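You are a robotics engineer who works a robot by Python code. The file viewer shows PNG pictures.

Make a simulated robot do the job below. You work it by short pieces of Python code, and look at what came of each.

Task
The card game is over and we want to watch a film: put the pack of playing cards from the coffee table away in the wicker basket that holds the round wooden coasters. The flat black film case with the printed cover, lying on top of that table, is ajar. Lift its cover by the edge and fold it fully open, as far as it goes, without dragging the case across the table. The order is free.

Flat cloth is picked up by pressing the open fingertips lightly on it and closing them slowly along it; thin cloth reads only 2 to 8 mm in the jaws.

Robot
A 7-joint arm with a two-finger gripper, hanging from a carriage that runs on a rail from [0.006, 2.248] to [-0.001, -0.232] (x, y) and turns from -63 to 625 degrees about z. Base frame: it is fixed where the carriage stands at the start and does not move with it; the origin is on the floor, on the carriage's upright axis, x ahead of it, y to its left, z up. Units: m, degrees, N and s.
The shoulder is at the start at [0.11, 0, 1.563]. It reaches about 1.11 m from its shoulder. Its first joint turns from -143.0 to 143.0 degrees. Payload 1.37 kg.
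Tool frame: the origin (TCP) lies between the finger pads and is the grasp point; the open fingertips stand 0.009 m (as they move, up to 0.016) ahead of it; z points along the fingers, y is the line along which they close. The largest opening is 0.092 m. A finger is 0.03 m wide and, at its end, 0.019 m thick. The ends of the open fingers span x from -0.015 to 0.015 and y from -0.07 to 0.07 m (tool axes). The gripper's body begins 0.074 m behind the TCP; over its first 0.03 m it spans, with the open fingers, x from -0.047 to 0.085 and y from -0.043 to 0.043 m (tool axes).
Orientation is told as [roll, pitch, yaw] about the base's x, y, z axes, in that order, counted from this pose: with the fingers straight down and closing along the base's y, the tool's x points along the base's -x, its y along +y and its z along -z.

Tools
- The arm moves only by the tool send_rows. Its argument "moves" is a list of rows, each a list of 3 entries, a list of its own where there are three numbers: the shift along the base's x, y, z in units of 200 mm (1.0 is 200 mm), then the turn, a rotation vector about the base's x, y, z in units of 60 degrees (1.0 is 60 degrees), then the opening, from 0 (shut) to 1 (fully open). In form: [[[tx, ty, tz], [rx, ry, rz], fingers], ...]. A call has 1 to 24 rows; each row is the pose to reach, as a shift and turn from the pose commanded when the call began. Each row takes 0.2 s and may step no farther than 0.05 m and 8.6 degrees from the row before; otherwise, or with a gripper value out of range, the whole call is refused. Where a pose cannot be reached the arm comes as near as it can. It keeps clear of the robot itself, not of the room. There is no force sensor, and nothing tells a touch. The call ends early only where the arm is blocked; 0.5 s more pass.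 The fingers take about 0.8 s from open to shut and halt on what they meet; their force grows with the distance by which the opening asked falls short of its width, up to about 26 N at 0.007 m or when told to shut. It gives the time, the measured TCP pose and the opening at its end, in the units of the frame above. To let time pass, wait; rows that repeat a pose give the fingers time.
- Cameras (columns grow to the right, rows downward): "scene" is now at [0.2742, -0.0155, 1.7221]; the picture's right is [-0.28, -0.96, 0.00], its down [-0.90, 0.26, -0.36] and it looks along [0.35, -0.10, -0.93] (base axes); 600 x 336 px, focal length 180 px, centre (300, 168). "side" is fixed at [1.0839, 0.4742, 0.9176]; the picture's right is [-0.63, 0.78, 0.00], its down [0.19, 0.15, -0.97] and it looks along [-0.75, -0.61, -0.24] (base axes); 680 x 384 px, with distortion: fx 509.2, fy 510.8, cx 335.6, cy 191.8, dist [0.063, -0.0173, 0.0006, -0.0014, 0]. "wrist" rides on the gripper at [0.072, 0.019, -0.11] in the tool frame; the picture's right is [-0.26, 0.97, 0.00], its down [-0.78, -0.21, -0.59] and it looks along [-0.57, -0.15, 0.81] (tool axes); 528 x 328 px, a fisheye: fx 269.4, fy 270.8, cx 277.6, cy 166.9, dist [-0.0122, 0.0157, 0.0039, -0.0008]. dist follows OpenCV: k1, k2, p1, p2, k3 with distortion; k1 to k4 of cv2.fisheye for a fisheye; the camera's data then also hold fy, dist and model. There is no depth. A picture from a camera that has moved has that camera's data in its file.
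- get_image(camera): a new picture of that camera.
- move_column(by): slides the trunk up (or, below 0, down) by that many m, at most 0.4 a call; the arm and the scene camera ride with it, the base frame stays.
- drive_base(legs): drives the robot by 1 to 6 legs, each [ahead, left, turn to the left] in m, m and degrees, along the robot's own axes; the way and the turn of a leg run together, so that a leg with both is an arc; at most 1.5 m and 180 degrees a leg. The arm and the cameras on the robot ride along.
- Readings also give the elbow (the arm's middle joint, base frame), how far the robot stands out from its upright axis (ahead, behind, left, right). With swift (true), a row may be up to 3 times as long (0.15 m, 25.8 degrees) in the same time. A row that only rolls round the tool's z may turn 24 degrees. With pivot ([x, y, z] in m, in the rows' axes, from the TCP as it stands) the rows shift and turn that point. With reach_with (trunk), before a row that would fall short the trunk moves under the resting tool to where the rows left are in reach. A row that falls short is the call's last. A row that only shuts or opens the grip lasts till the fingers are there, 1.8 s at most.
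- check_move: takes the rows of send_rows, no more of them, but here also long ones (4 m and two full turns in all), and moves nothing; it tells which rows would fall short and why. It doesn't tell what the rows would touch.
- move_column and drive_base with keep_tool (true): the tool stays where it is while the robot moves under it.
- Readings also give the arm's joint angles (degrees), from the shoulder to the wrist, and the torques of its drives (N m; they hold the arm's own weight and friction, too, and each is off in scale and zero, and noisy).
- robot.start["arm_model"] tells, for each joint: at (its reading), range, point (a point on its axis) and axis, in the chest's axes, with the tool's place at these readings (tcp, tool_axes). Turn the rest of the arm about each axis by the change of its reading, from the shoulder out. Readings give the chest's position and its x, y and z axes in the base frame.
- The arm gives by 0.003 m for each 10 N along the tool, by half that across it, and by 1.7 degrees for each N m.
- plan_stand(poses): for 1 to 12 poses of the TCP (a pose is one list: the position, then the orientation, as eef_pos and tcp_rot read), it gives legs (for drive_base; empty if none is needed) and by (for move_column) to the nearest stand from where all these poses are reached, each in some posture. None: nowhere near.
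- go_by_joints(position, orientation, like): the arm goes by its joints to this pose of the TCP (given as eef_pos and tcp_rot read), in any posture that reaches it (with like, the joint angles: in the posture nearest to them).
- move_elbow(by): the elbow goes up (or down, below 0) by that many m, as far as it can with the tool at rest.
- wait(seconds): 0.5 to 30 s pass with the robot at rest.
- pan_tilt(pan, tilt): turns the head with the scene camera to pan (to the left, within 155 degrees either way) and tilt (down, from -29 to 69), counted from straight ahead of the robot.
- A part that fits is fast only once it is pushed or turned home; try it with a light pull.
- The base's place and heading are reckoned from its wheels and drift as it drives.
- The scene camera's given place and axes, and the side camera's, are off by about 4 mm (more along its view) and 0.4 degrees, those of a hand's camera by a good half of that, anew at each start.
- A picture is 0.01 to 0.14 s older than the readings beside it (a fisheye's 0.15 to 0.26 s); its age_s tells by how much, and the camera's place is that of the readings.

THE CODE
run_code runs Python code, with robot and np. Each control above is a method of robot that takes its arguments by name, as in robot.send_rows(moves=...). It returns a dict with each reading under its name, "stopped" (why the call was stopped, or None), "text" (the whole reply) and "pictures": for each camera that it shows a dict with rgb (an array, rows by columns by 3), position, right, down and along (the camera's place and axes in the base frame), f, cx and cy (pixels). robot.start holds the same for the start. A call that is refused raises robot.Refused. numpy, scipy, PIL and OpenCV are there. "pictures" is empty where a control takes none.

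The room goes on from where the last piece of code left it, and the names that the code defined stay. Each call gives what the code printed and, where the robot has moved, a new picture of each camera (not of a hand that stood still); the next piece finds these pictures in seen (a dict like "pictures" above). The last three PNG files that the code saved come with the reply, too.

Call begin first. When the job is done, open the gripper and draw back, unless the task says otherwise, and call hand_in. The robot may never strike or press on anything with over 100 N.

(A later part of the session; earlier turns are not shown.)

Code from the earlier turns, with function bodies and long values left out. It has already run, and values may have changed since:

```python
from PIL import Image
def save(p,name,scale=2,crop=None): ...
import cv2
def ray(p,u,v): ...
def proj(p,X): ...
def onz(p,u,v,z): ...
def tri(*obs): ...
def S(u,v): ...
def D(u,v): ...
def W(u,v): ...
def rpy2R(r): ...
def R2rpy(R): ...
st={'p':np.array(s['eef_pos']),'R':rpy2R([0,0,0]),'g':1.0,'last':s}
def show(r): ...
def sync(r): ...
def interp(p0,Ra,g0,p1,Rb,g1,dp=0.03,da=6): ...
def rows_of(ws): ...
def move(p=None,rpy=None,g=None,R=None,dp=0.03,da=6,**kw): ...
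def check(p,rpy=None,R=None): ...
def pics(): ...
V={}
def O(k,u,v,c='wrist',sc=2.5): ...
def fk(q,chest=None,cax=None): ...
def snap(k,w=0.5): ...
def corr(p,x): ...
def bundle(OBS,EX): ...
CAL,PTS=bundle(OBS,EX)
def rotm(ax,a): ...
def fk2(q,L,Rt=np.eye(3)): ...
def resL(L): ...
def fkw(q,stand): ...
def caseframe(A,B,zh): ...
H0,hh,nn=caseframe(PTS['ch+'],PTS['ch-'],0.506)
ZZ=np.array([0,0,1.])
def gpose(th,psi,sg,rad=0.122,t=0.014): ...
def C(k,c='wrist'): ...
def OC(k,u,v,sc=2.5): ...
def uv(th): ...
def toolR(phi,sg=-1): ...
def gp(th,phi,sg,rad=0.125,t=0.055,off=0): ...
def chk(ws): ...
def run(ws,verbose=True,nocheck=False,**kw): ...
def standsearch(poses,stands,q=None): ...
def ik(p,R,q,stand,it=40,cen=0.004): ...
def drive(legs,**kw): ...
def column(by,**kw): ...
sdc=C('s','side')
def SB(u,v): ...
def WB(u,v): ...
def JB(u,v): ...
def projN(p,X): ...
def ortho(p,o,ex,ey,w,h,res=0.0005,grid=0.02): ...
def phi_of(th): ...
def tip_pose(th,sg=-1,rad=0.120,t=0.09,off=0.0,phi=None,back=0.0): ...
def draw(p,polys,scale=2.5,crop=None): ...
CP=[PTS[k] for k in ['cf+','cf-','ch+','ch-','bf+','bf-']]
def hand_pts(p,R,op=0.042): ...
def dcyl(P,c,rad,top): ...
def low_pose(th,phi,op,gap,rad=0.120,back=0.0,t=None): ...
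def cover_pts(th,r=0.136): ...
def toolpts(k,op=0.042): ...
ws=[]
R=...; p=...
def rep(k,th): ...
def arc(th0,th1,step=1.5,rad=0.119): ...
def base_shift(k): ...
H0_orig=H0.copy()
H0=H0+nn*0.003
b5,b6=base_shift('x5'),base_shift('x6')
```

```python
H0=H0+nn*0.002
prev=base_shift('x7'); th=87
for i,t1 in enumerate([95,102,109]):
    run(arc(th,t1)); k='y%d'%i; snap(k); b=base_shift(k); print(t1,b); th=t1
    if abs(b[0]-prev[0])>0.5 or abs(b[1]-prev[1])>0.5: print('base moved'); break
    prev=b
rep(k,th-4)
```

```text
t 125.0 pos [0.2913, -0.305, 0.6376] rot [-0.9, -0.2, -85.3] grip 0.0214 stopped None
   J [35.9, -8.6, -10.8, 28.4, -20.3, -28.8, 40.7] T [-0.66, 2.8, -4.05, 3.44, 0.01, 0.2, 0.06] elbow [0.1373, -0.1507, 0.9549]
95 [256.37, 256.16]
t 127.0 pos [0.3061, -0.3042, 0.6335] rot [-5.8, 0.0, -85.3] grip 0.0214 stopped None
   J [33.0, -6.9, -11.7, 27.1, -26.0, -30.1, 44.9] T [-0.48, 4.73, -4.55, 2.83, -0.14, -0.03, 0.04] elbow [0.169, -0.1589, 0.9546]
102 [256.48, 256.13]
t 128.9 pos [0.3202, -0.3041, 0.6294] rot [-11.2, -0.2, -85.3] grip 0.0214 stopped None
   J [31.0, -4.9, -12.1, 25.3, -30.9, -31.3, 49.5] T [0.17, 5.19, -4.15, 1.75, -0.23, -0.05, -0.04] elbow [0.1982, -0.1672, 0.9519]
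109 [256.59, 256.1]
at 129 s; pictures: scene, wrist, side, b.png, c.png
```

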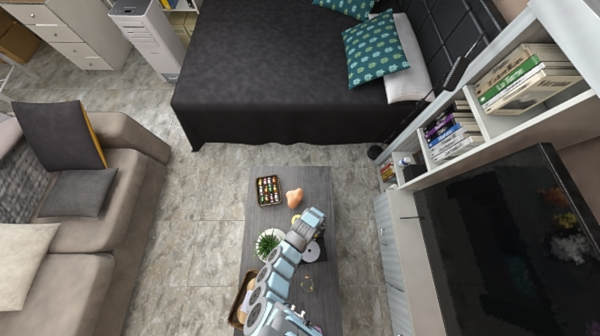

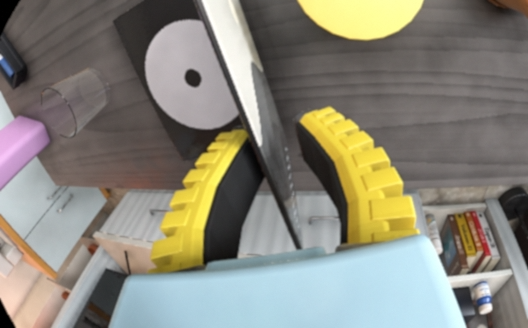

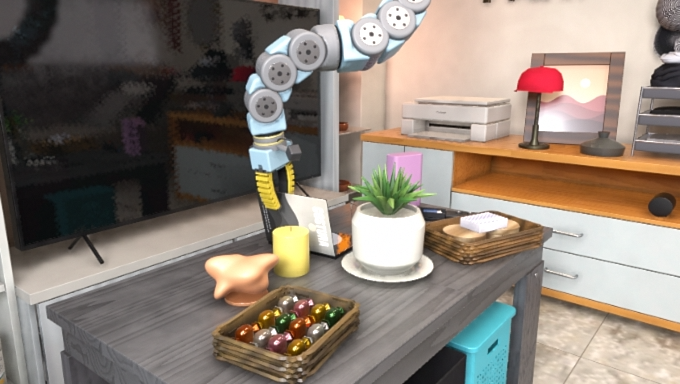

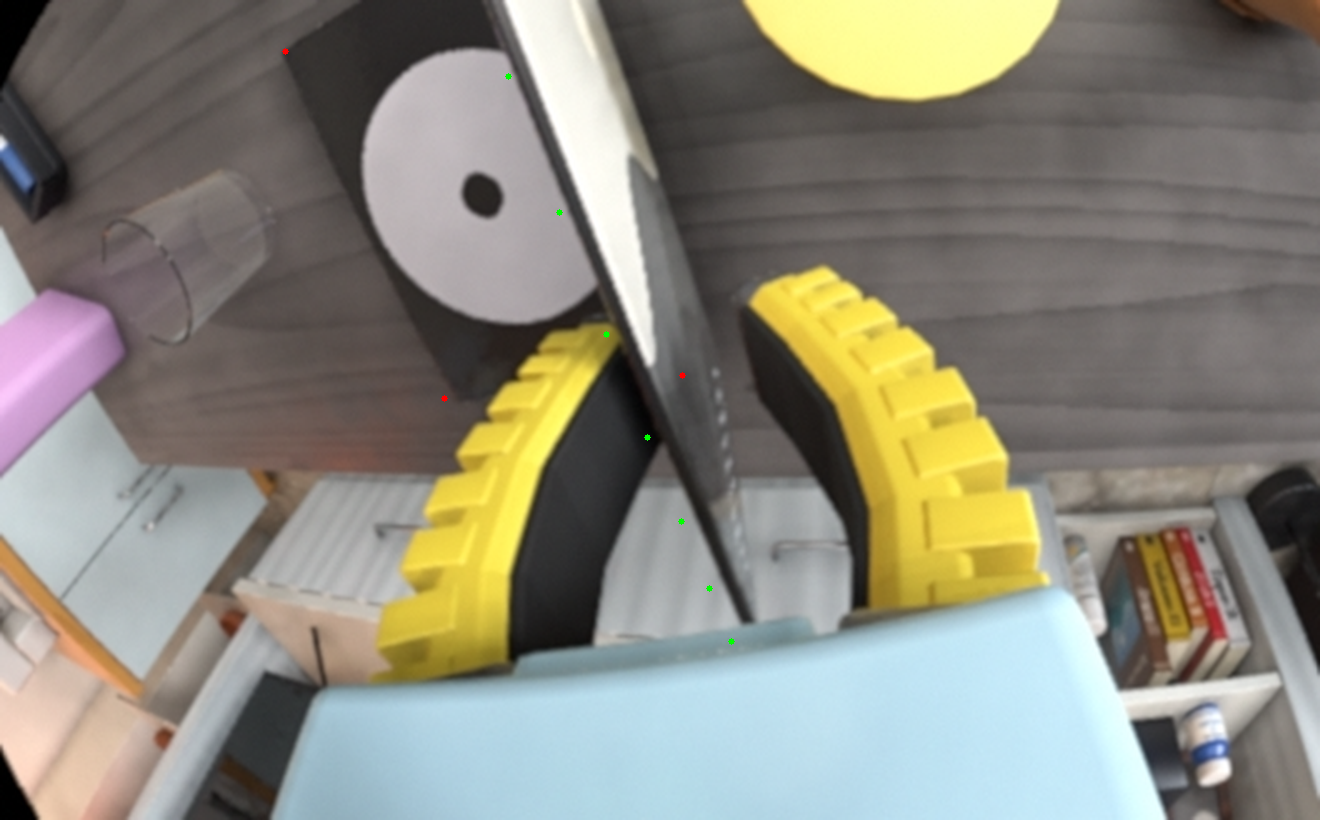

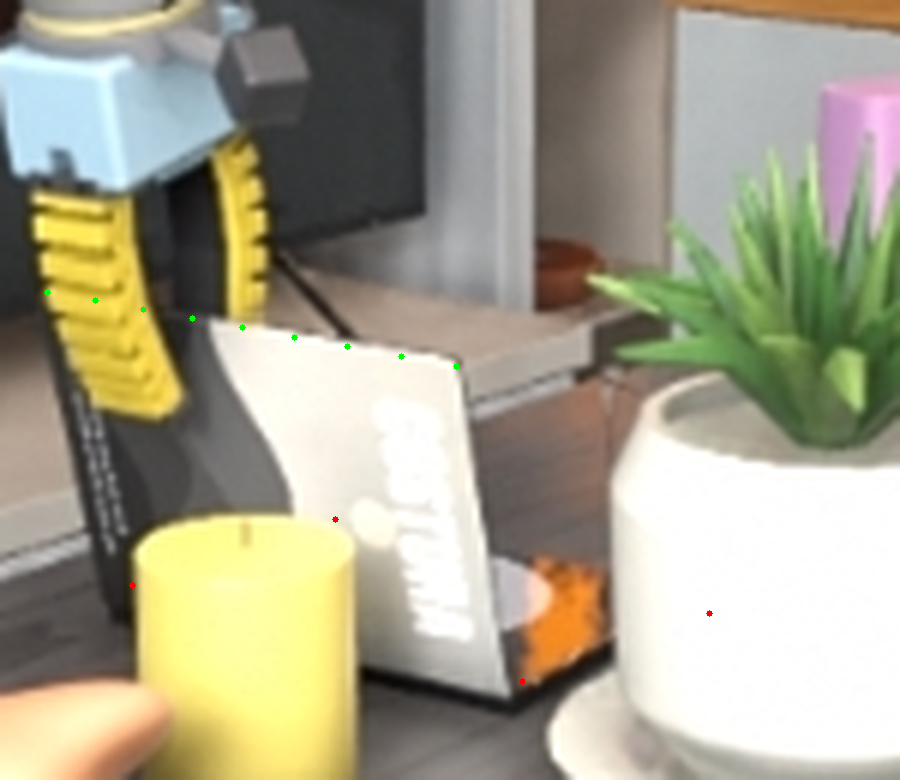

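```python
def disc_center(k):
    p=C(k); im=ortho(p,H0_orig+hh*0.095-nn*0.068-ZZ*0.002,nn,hh,0.03,0.03,0.00025,grid=0)
    g=im.astype(float).mean(2); m=(g<(np.percentile(g,70)+g.min())/2).astype(np.uint8)
    n,lab,stt,cen=cv2.connectedComponentsWithStats(m)
    c=[(np.hypot(*(cen[i]-120)),i) for i in range(1,n) if 1500<stt[i,4]<6000]
    if not c: return None
    i=min(c)[1]; return np.round(np.array([cen[i][0]-120,120-cen[i][1]])*0.25,1)
for k in ['x6','x7','y0','y1','y2']: print(k,disc_center(k))
prev=disc_center('y2')
for i,t1 in enumerate([114,119,123,127]):
    run(arc(th,t1)); k='z%d'%i; snap(k); b=disc_center(k); print(t1,b,base_shift(k)); th=t1
    if b is None or np.linalg.norm(b-prev)>4: print('base moved'); break
rep(k,th-3)
```

```text
x6 [11.1  0.2]
x7 [9.9 0.1]
y0 [10.1 -0.5]
y1 [9.6 0.9]
y2 [ 9.8 -0.2]
t 130.4 pos [0.3324, -0.3037, 0.6249] rot [-14.7, -0.1, -85.3] grip 0.0214 stopped None
   J [30.5, -3.4, -12.2, 23.7, -33.2, -31.9, 52.5] T [-0.03, 4.48, -4.43, 0.61, -0.34, -0.34, -0.09] elbow [0.2211, -0.1744, 0.9483]
114 [ 8.6 -1. ] [256.7, 256.1]
t 132.2 pos [0.3423, -0.3017, 0.621] rot [-18.5, 0.0, -85.2] grip 0.0214 stopped None
   J [30.4, -1.8, -12.2, 21.8, -34.9, -32.5, 55.7] T [0.24, 7.32, -5.67, 1.53, -0.34, -0.05, -0.09] elbow [0.2449, -0.1826, 0.9497]
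119 [10.6 -4.1] [257.42, 255.1]
t 133.7 pos [0.3486, -0.3022, 0.6154] rot [-21.6, -0.2, -85.2] grip 0.0214 stopped None
   J [30.6, -0.5, -12.2, 20.0, -36.1, -32.6, 58.8] T [-0.53, 7.33, -6.4, 2.12, -0.54, 0.01, 0.0] elbow [0.2621, -0.1875, 0.9484]
123 [12.7 -2.6] [258.16, 253.51]
t 135.2 pos [0.3566, -0.3001, 0.6103] rot [-24.3, 0.0, -85.2] grip 0.0214 stopped None
   J [31.1, 0.9, -12.2, 18.0, -36.7, -32.6, 61.9] T [-1.03, 7.32, -6.83, 1.69, -0.35, -0.3, -0.04] elbow [0.2804, -0.2004, 0.9475]
127 [16.2 -1.5] [25961041.74, 252.82]
base moved
at 136 s; pictures: scene, wrist, side, b.png, c.png
```

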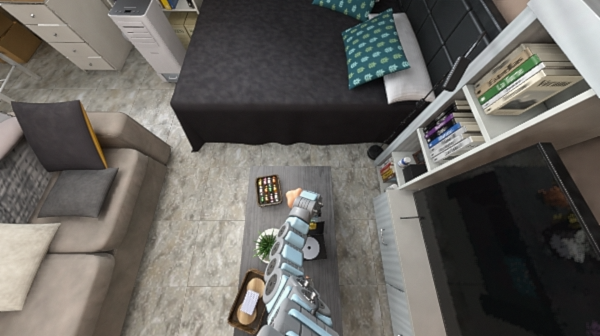

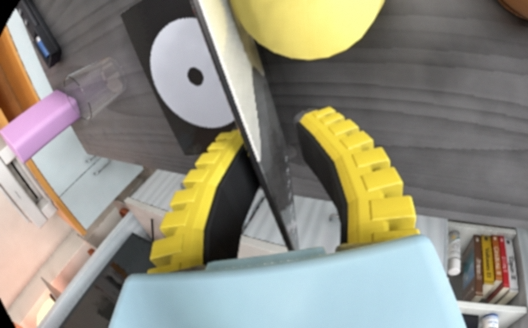

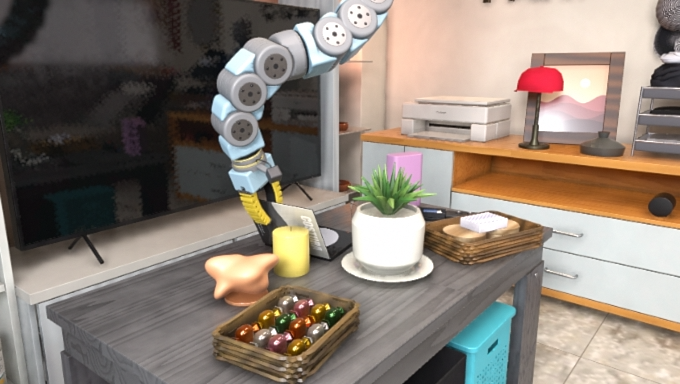

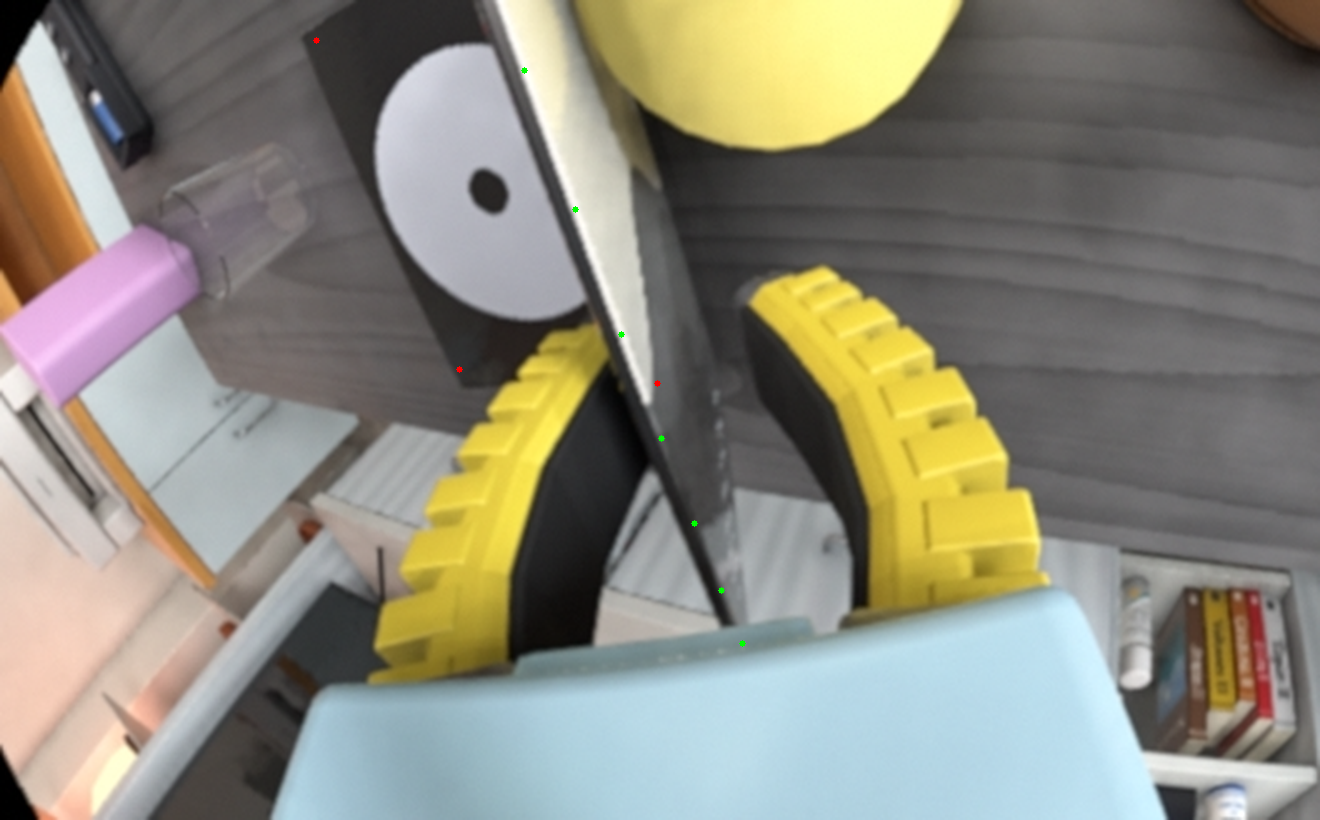

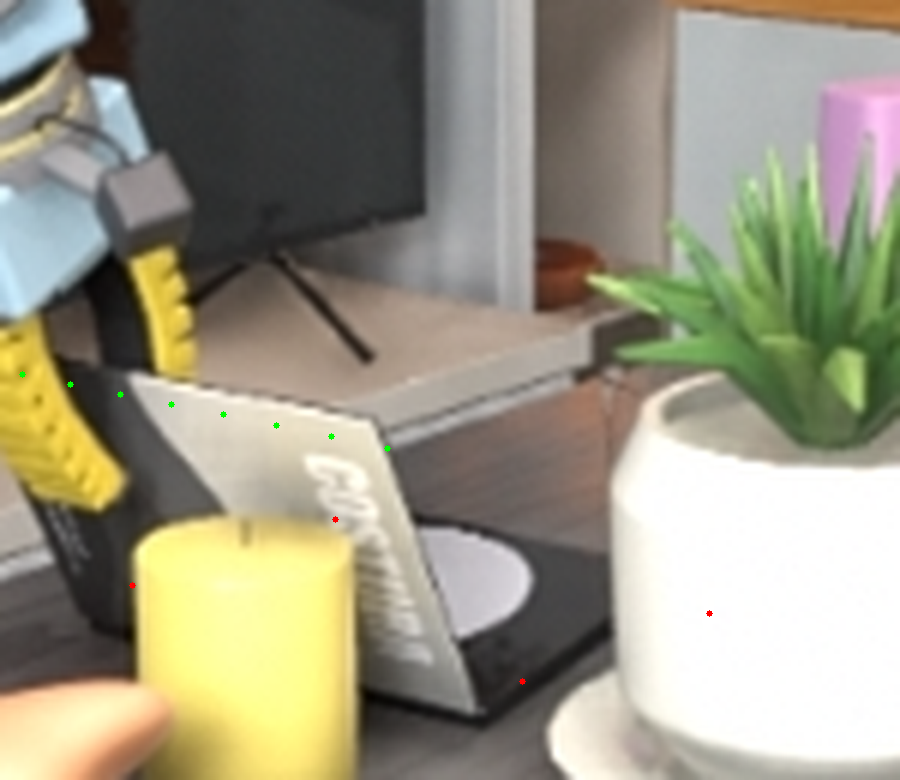

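```python
run(arc(127,115,step=1.0)); snap('z4'); print(disc_center('z4'))
rep('z4',110)
ims=[np.array(Image.fromarray(V[k]['side']['rgb']).crop((250,175,370,270)).resize((480,380),Image.LANCZOS)) for k in ['y2','z0','z1','z2','z3','z4']]
Image.fromarray(np.vstack([np.hstack(ims[:3]),np.hstack(ims[3:])])).save('a.png')
```

```text
t 138.3 pos [0.3344, -0.3013, 0.6248] rot [-15.7, -0.1, -85.3] grip 0.0214 stopped None
   J [30.1, -3.0, -12.2, 23.2, -33.7, -32.0, 53.8] T [-0.94, 6.8, -5.26, 2.66, -0.49, -0.23, 0.02] elbow [0.2254, -0.1744, 0.9485]
[25.7 -0.4]
at 139 s; pictures: scene, wrist, side, b.png, c.png, a.png
```

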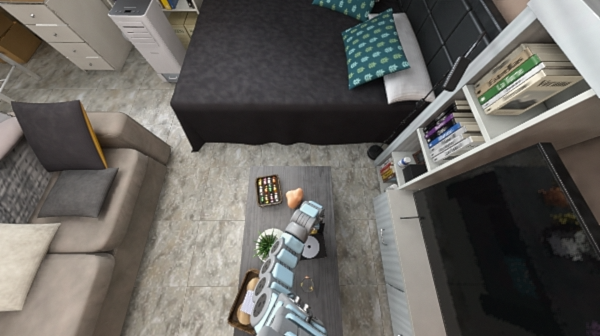

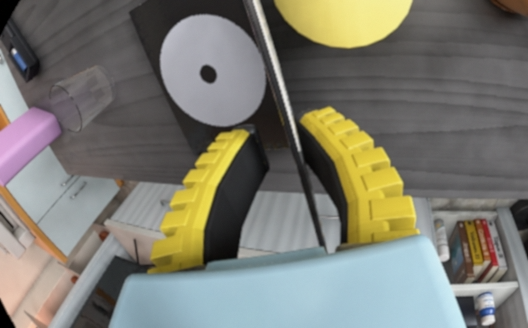

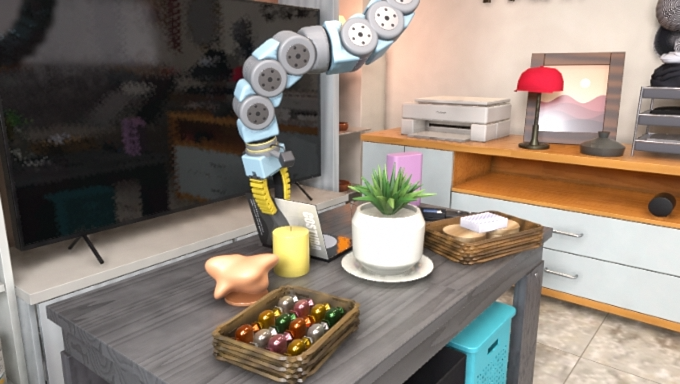

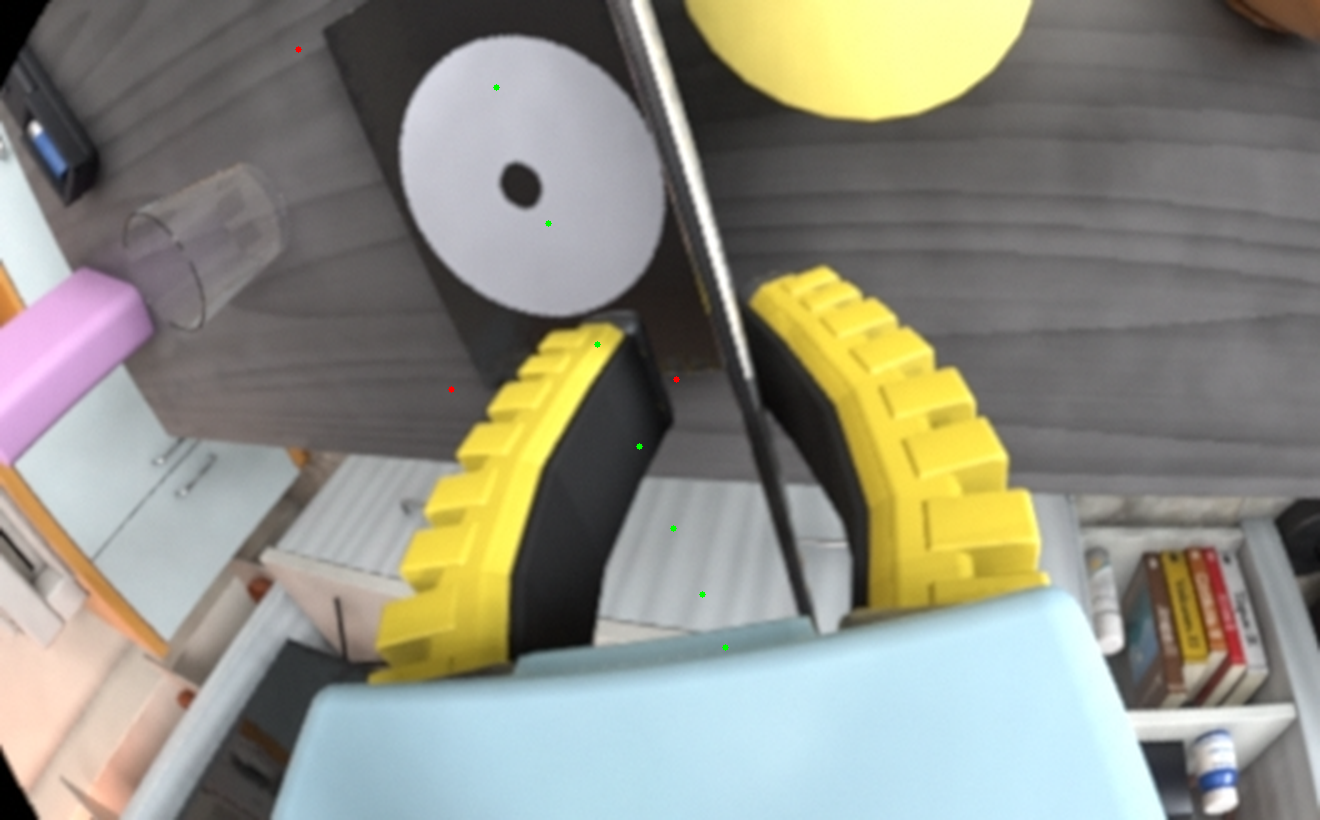

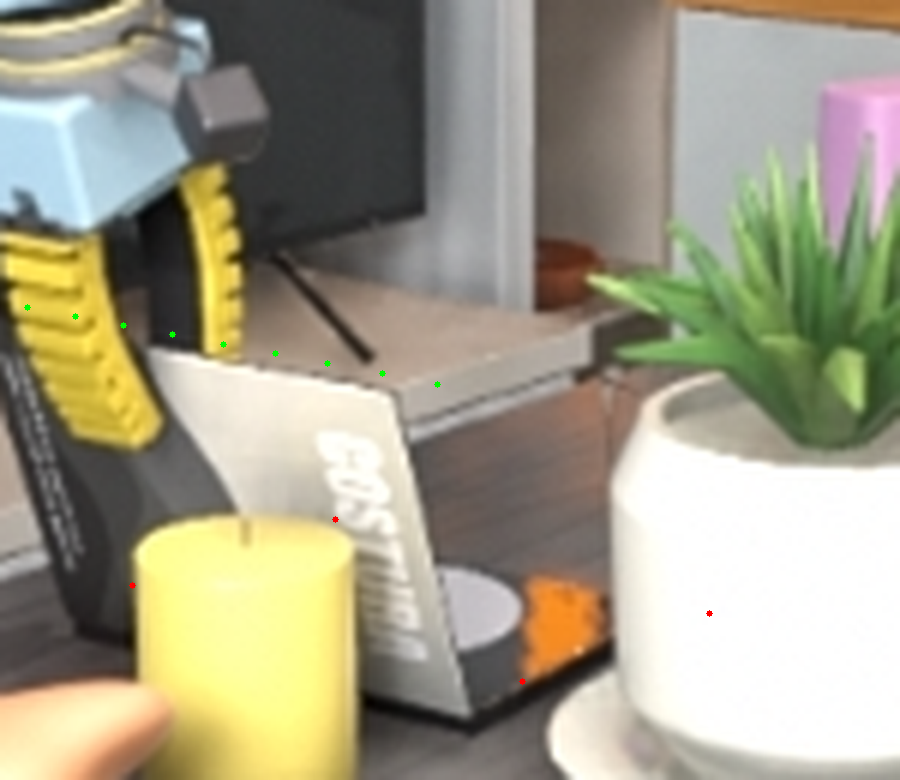

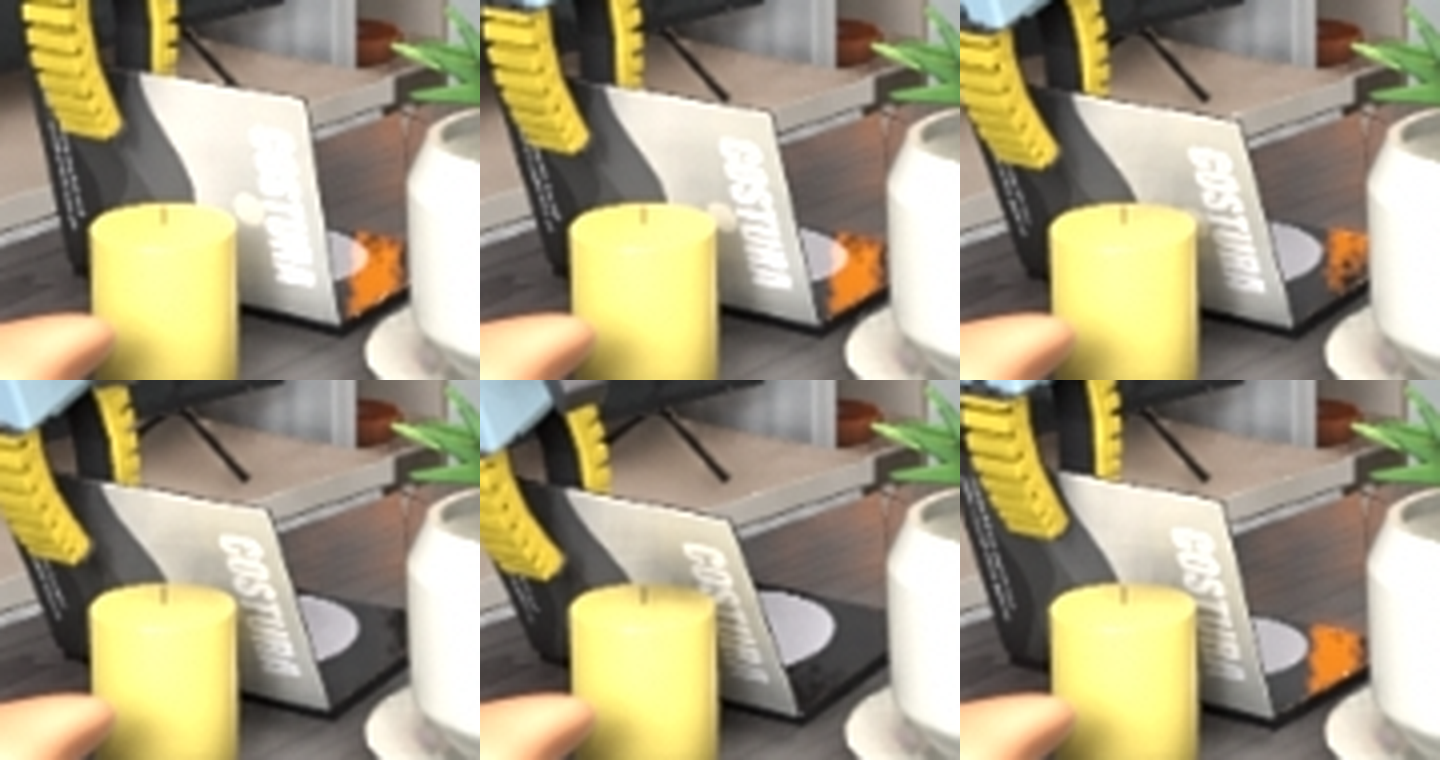

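```python
u,w=uv(110)
move(st['p']+w*0.007,dp=0.004,verbose=False)
move(st['p']+u*0.06,dp=0.012)
move([0.27,-0.30,0.72],R=toolR(92,1),g=1.0); snap('A1')
move([0.20,-0.30,0.72],[0,0,4.7],da=8); snap('A2')
draw(C('A2'),[(CP[2:],(255,0,0))]).save('a.png');draw(C('A1'),[(CP[2:],(255,0,0))]).save('b.png')
draw(C('A2','side'),[(CP[2:],(255,0,0))],8,(250,175,370,270)).save('c.png')
```

```text
t 141.3 pos [0.3608, -0.2982, 0.6793] rot [-15.6, -0.2, -85.3] grip 0.0214 stopped None
   J [24.6, -2.5, -14.3, 26.0, -38.1, -35.6, 51.9] T [0.18, 6.96, -4.59, 2.59, -0.57, -0.24, 0.08] elbow [0.246, -0.1691, 0.9729]
t 142.5 pos [0.2699, -0.2993, 0.7193] rot [-2.0, 0.2, -85.5] grip 0.0921 stopped None
   J [24.0, -10.4, -15.5, 34.4, -28.1, -34.1, 38.1] T [-0.26, 2.77, -2.41, 1.65, 0.05, -0.04, -0.02] elbow [0.1252, -0.133, 0.991]
t 145.8 pos [0.1982, -0.3004, 0.7193] rot [-0.1, -0.2, 5.0] grip 0.0921 stopped None
   J [46.3, -14.6, 8.7, 36.1, 12.8, -33.0, -37.3] T [-0.65, 1.0, -0.28, 2.95, -0.02, -0.02, -0.03] elbow [0.0049, -0.1785, 0.9989]
at 146 s; pictures: scene, wrist, side, a.png, b.png, c.png
```

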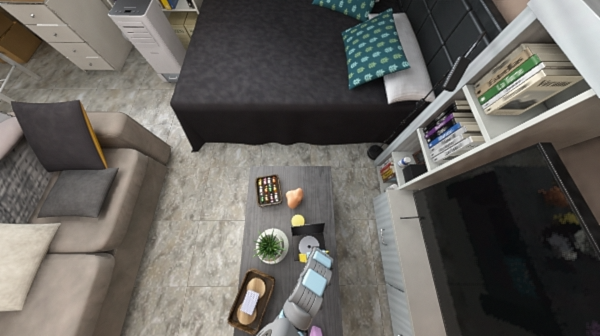

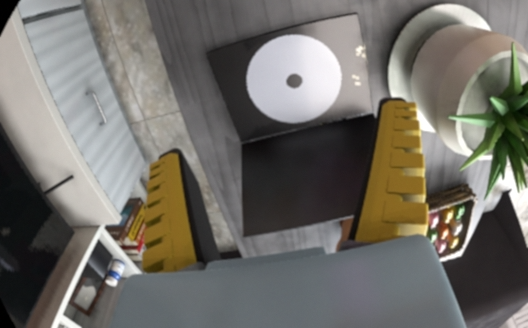

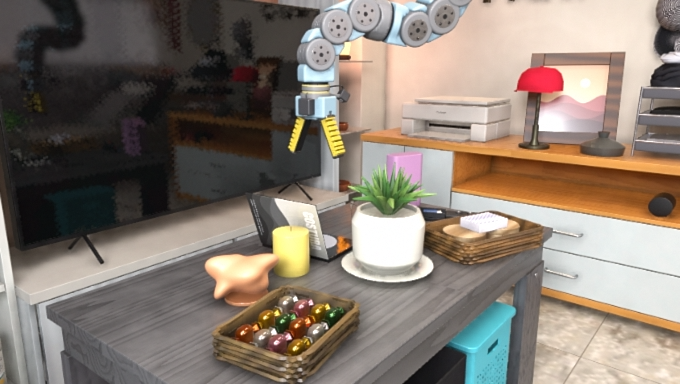

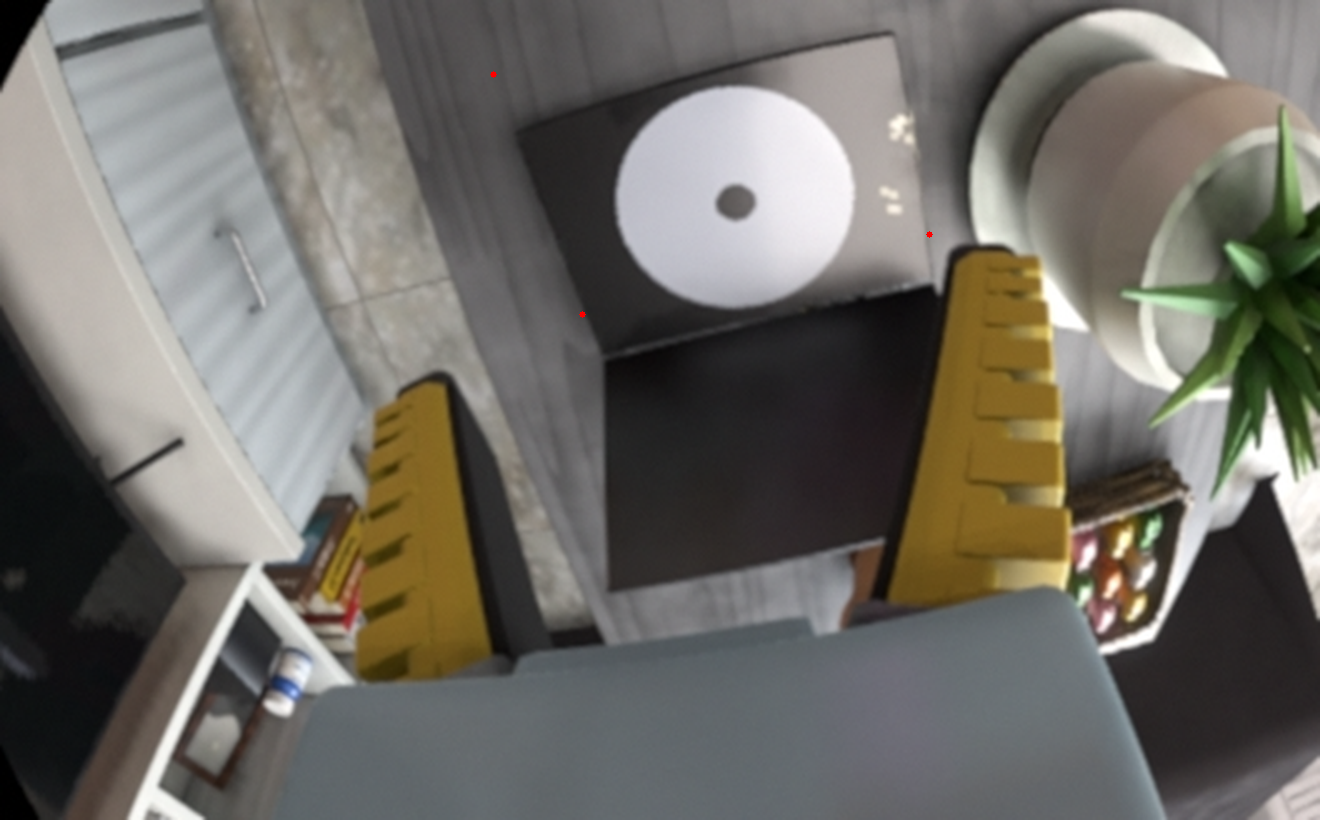

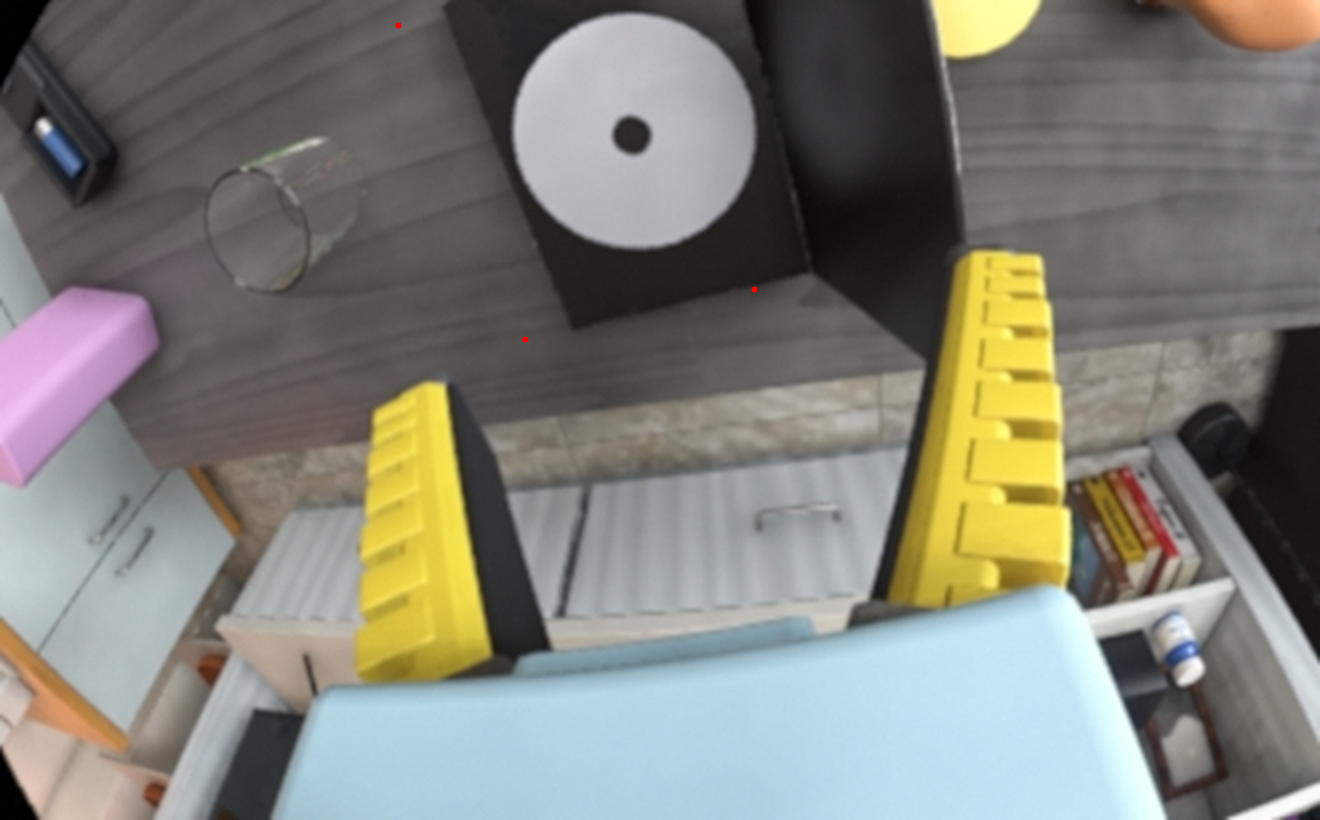

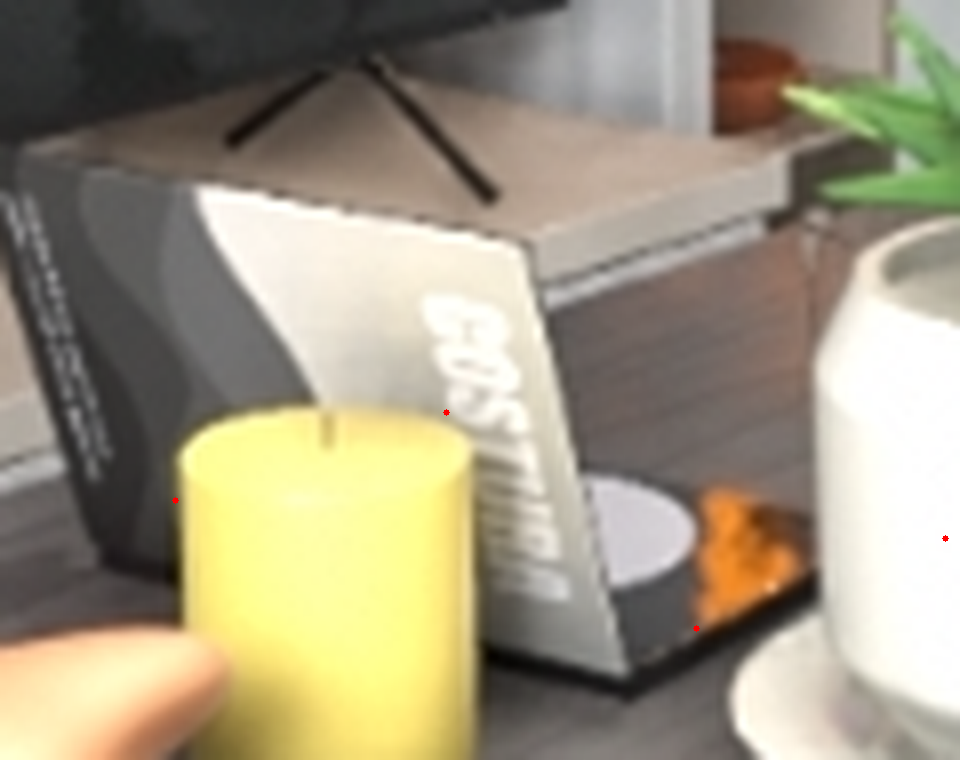

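```python
def cf(X): d=X-H0_orig; return np.array([d@nn,d@hh,X[2]])
for n in ['bf-','bf+','ch-','ch+']: print(n,cf(PTS[n]))
print('bf-',cf(tri(OC('A2',517,133),OC('A1',573,329))[0]),'bf+',cf(tri(OC('A2',893,33),OC('A1',445,8))[0]),'h-',cf(tri(OC('A2',604,357),OC('A1',811,272))[0]),'disc',cf(tri(OC('A2',736,202),OC('A1',632,135))[0]))
def SD(u,v): return (sdc,250+u/8-.5,175+v/8-.5)
print('side: hinge bottom corner now',cf(onz(*SD(630,700),0.494)),'at start',cf(onz(sdc,250+523/6-.5,140+704/6-.5,0.494)))
def onplane(p,u,v,o,n):
    a,d=ray(p,u,v); return a+d*((o-a)@n)/(d@n)
top=onplane(*SD(523,246),H0_orig+hh*0.19,hh); bot=onplane(*SD(628,674),H0_orig+hh*0.19,hh)
d=cf(top)-cf(bot); print(cf(top),cf(bot),np.linalg.norm(d),180-np.degrees(np.arctan2(d[2],d[0])))
print(cf(tri(OC('A2',608,591),SD(-12,150))[0]))
```

```text
bf- [-0.1352 -0.0017  0.4981]
bf+ [-0.1349  0.1891  0.4936]
ch- [0.     0.     0.5076]
ch+ [-0.      0.1893  0.5078]
bf- [-0.1031  0.0003  0.5038] bf+ [-0.1048  0.1868  0.5022] h- [0.0312 0.0011 0.5042] disc [-0.0375  0.0943  0.5035]
side: hinge bottom corner now [0.0254 0.1847 0.494 ] at start [-0.0099  0.1829  0.494 ]
[0.0793 0.19   0.6353] [0.0339 0.19   0.5055] 0.13755418992368543 109.28693134373755
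[0.0765 0.0022 0.6334]
at 146 s; pictures: none, as the robot has not moved
```

```python
def cw(n,t,z): X=H0_orig+nn*n+hh*t; X[2]=z; return X
move(cw(-0.088,0.094,0.60),[0,0,4.7],dp=0.025)
move(cw(-0.088,0.094,0.53),dp=0.015); snap('A3')
base_now=[cw(n,t,0.503) for n in (-0.104,0.031) for t in (0,0.189)]+[cw(-0.0375,0.0943,0.5035)]
foot=[cw(-0.088+a,0.094+b,0.503) for a in(-0.015,0.015) for b in(-0.065,-0.046,0.046,0.065)]
draw(C('A3'),[(base_now,(255,0,0)),(foot,(0,255,0))]).save('a.png')
```

```text
t 147.7 pos [0.1802, -0.2901, 0.6007] rot [-0.1, -0.4, 4.8] grip 0.0921 stopped None
   J [32.3, -12.5, 4.7, 28.0, 7.9, -24.6, -33.8] T [0.52, 1.04, -0.09, 2.99, 0.15, 0.16, -0.02] elbow [0.0002, -0.1921, 0.9545]
t 149.2 pos [0.1788, -0.2919, 0.5294] rot [-0.2, -0.3, 4.8] grip 0.0921 stopped None
   J [29.2, -9.8, 3.3, 22.2, 6.8, -19.7, -34.6] T [-0.5, 1.47, -0.14, 2.08, 0.05, -0.05, 0.04] elbow [0.0211, -0.2039, 0.9253]
at 150 s; pictures: scene, wrist, side, a.png
```

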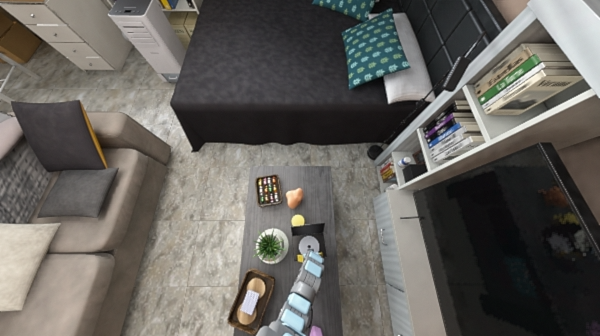

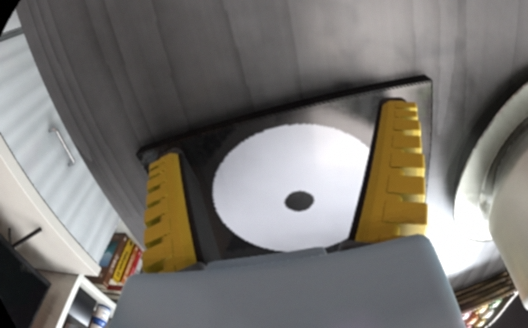

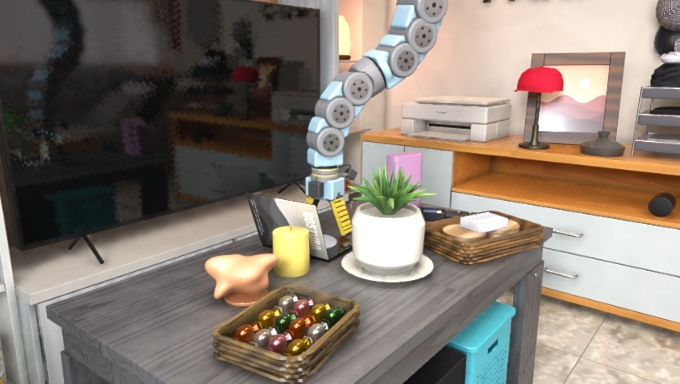

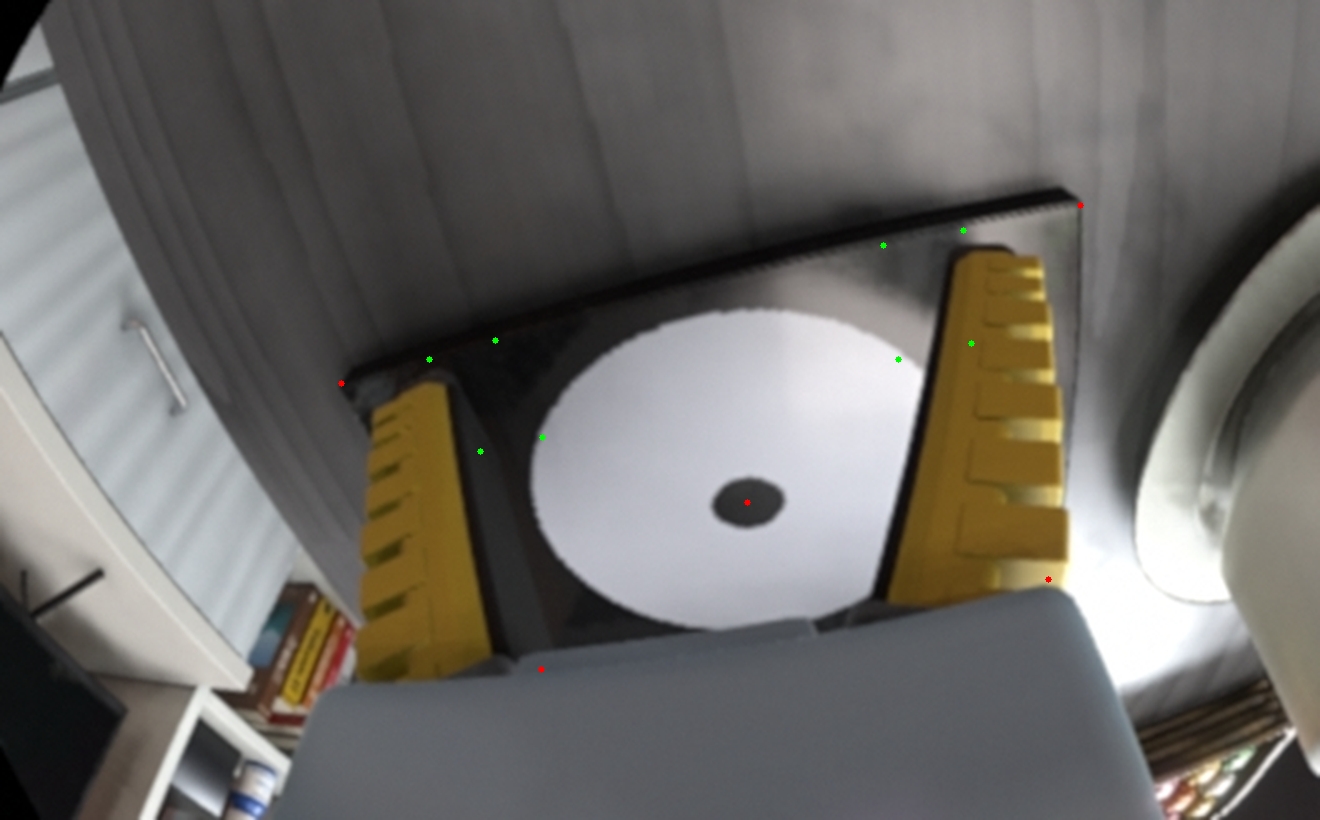

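```python
def avg(n=3):
    rs=[robot.wait(seconds=0.5) for i in range(n)]
    return np.mean([r['eef_pos'] for r in rs],0),np.mean([r['joint torques'] for r in rs],0),rs[-1]['grip_width']
for z in [0.518,0.514,0.512,0.510]:
    r=move(cw(-0.088,0.094,z),verbose=False,dp=0.006); a=avg(1); print(z,r['eef_pos'],a)
    if a[0][2]-z>0.002: break
snap('A4'); save(V['A4']['wrist'],'a.png',2.5); save(V['A4']['side'],'b.png',8,(280,175,400,270))
```

```text
0.518 [0.1797, -0.2907, 0.5203] (array([ 0.1797, -0.2907,  0.5202]), array([-1.03,  0.27,  1.59, -2.4 , -0.14, -0.12,  0.  ]), 0.0921)
at 151 s; pictures: scene, wrist, side, a.png, b.png
```

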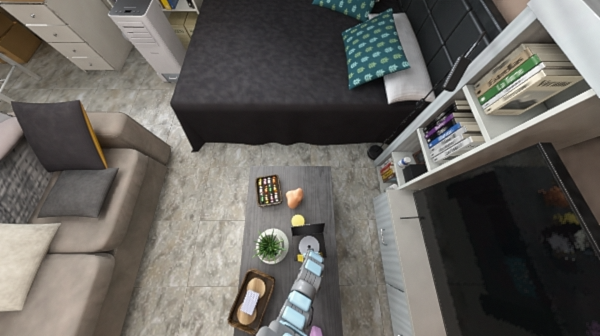

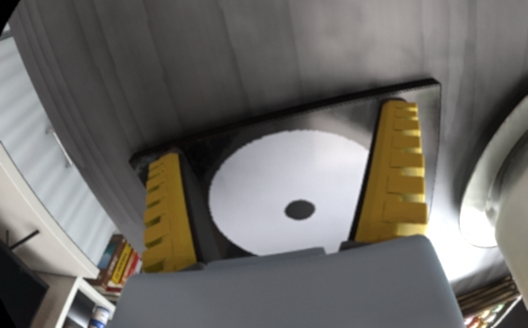

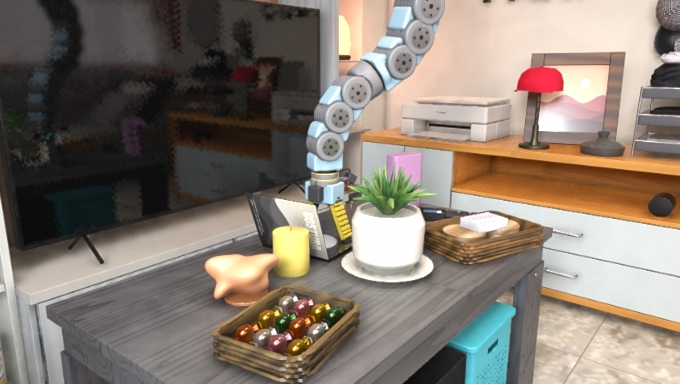

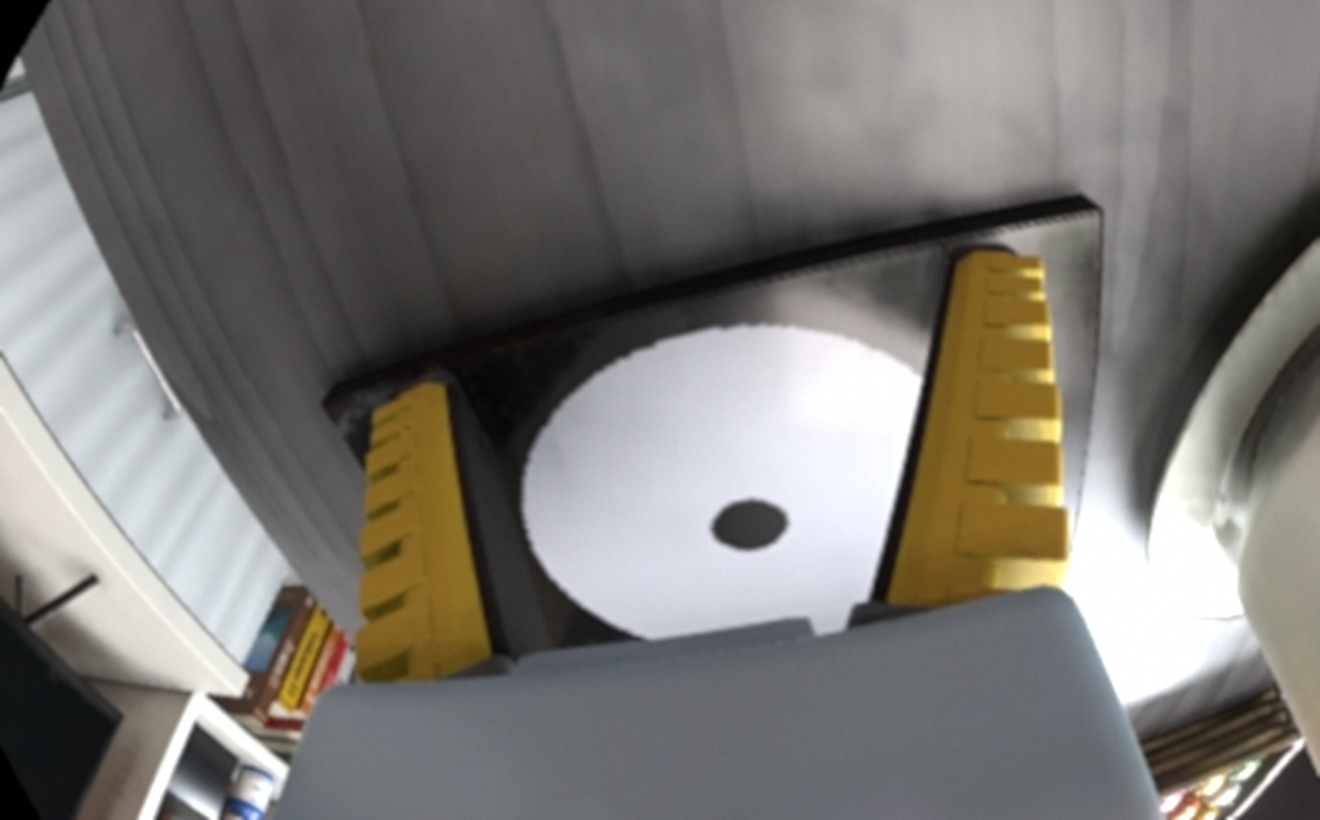

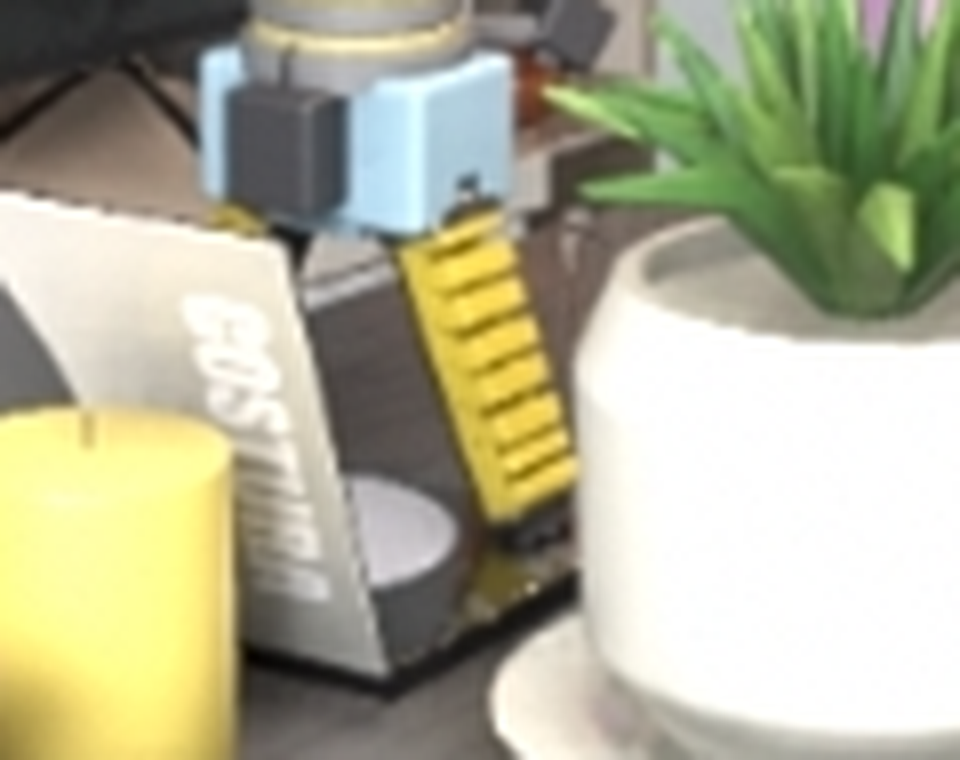

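```python
def corner_side(k):
    return np.array(draw(C(k,'side'),[],8,(300,232,370,270)))
move(cw(-0.098,0.094,0.518),dp=0.002); snap('A5'); print(disc_center('A4') ,disc_center('A5'))
ims=[corner_side(k) for k in ['w1','A4','A5']]
Image.fromarray(np.vstack(ims)).save('b.png'); save(V['A5']['wrist'],'a.png',2.5)
```

```text
t 152.7 pos [0.172, -0.2932, 0.5217] rot [0.0, -0.5, 4.7] grip 0.0921 stopped None
   J [29.0, -9.5, 3.7, 21.2, 8.0, -18.7, -35.0] T [0.09, -3.93, 0.66, -7.85, -0.3, -2.34, -0.07] elbow [0.0213, -0.2093, 0.9227]
[-27.5 -10.4] [22.3 -1.1]
at 153 s; pictures: scene, wrist, side, b.png, a.png
```

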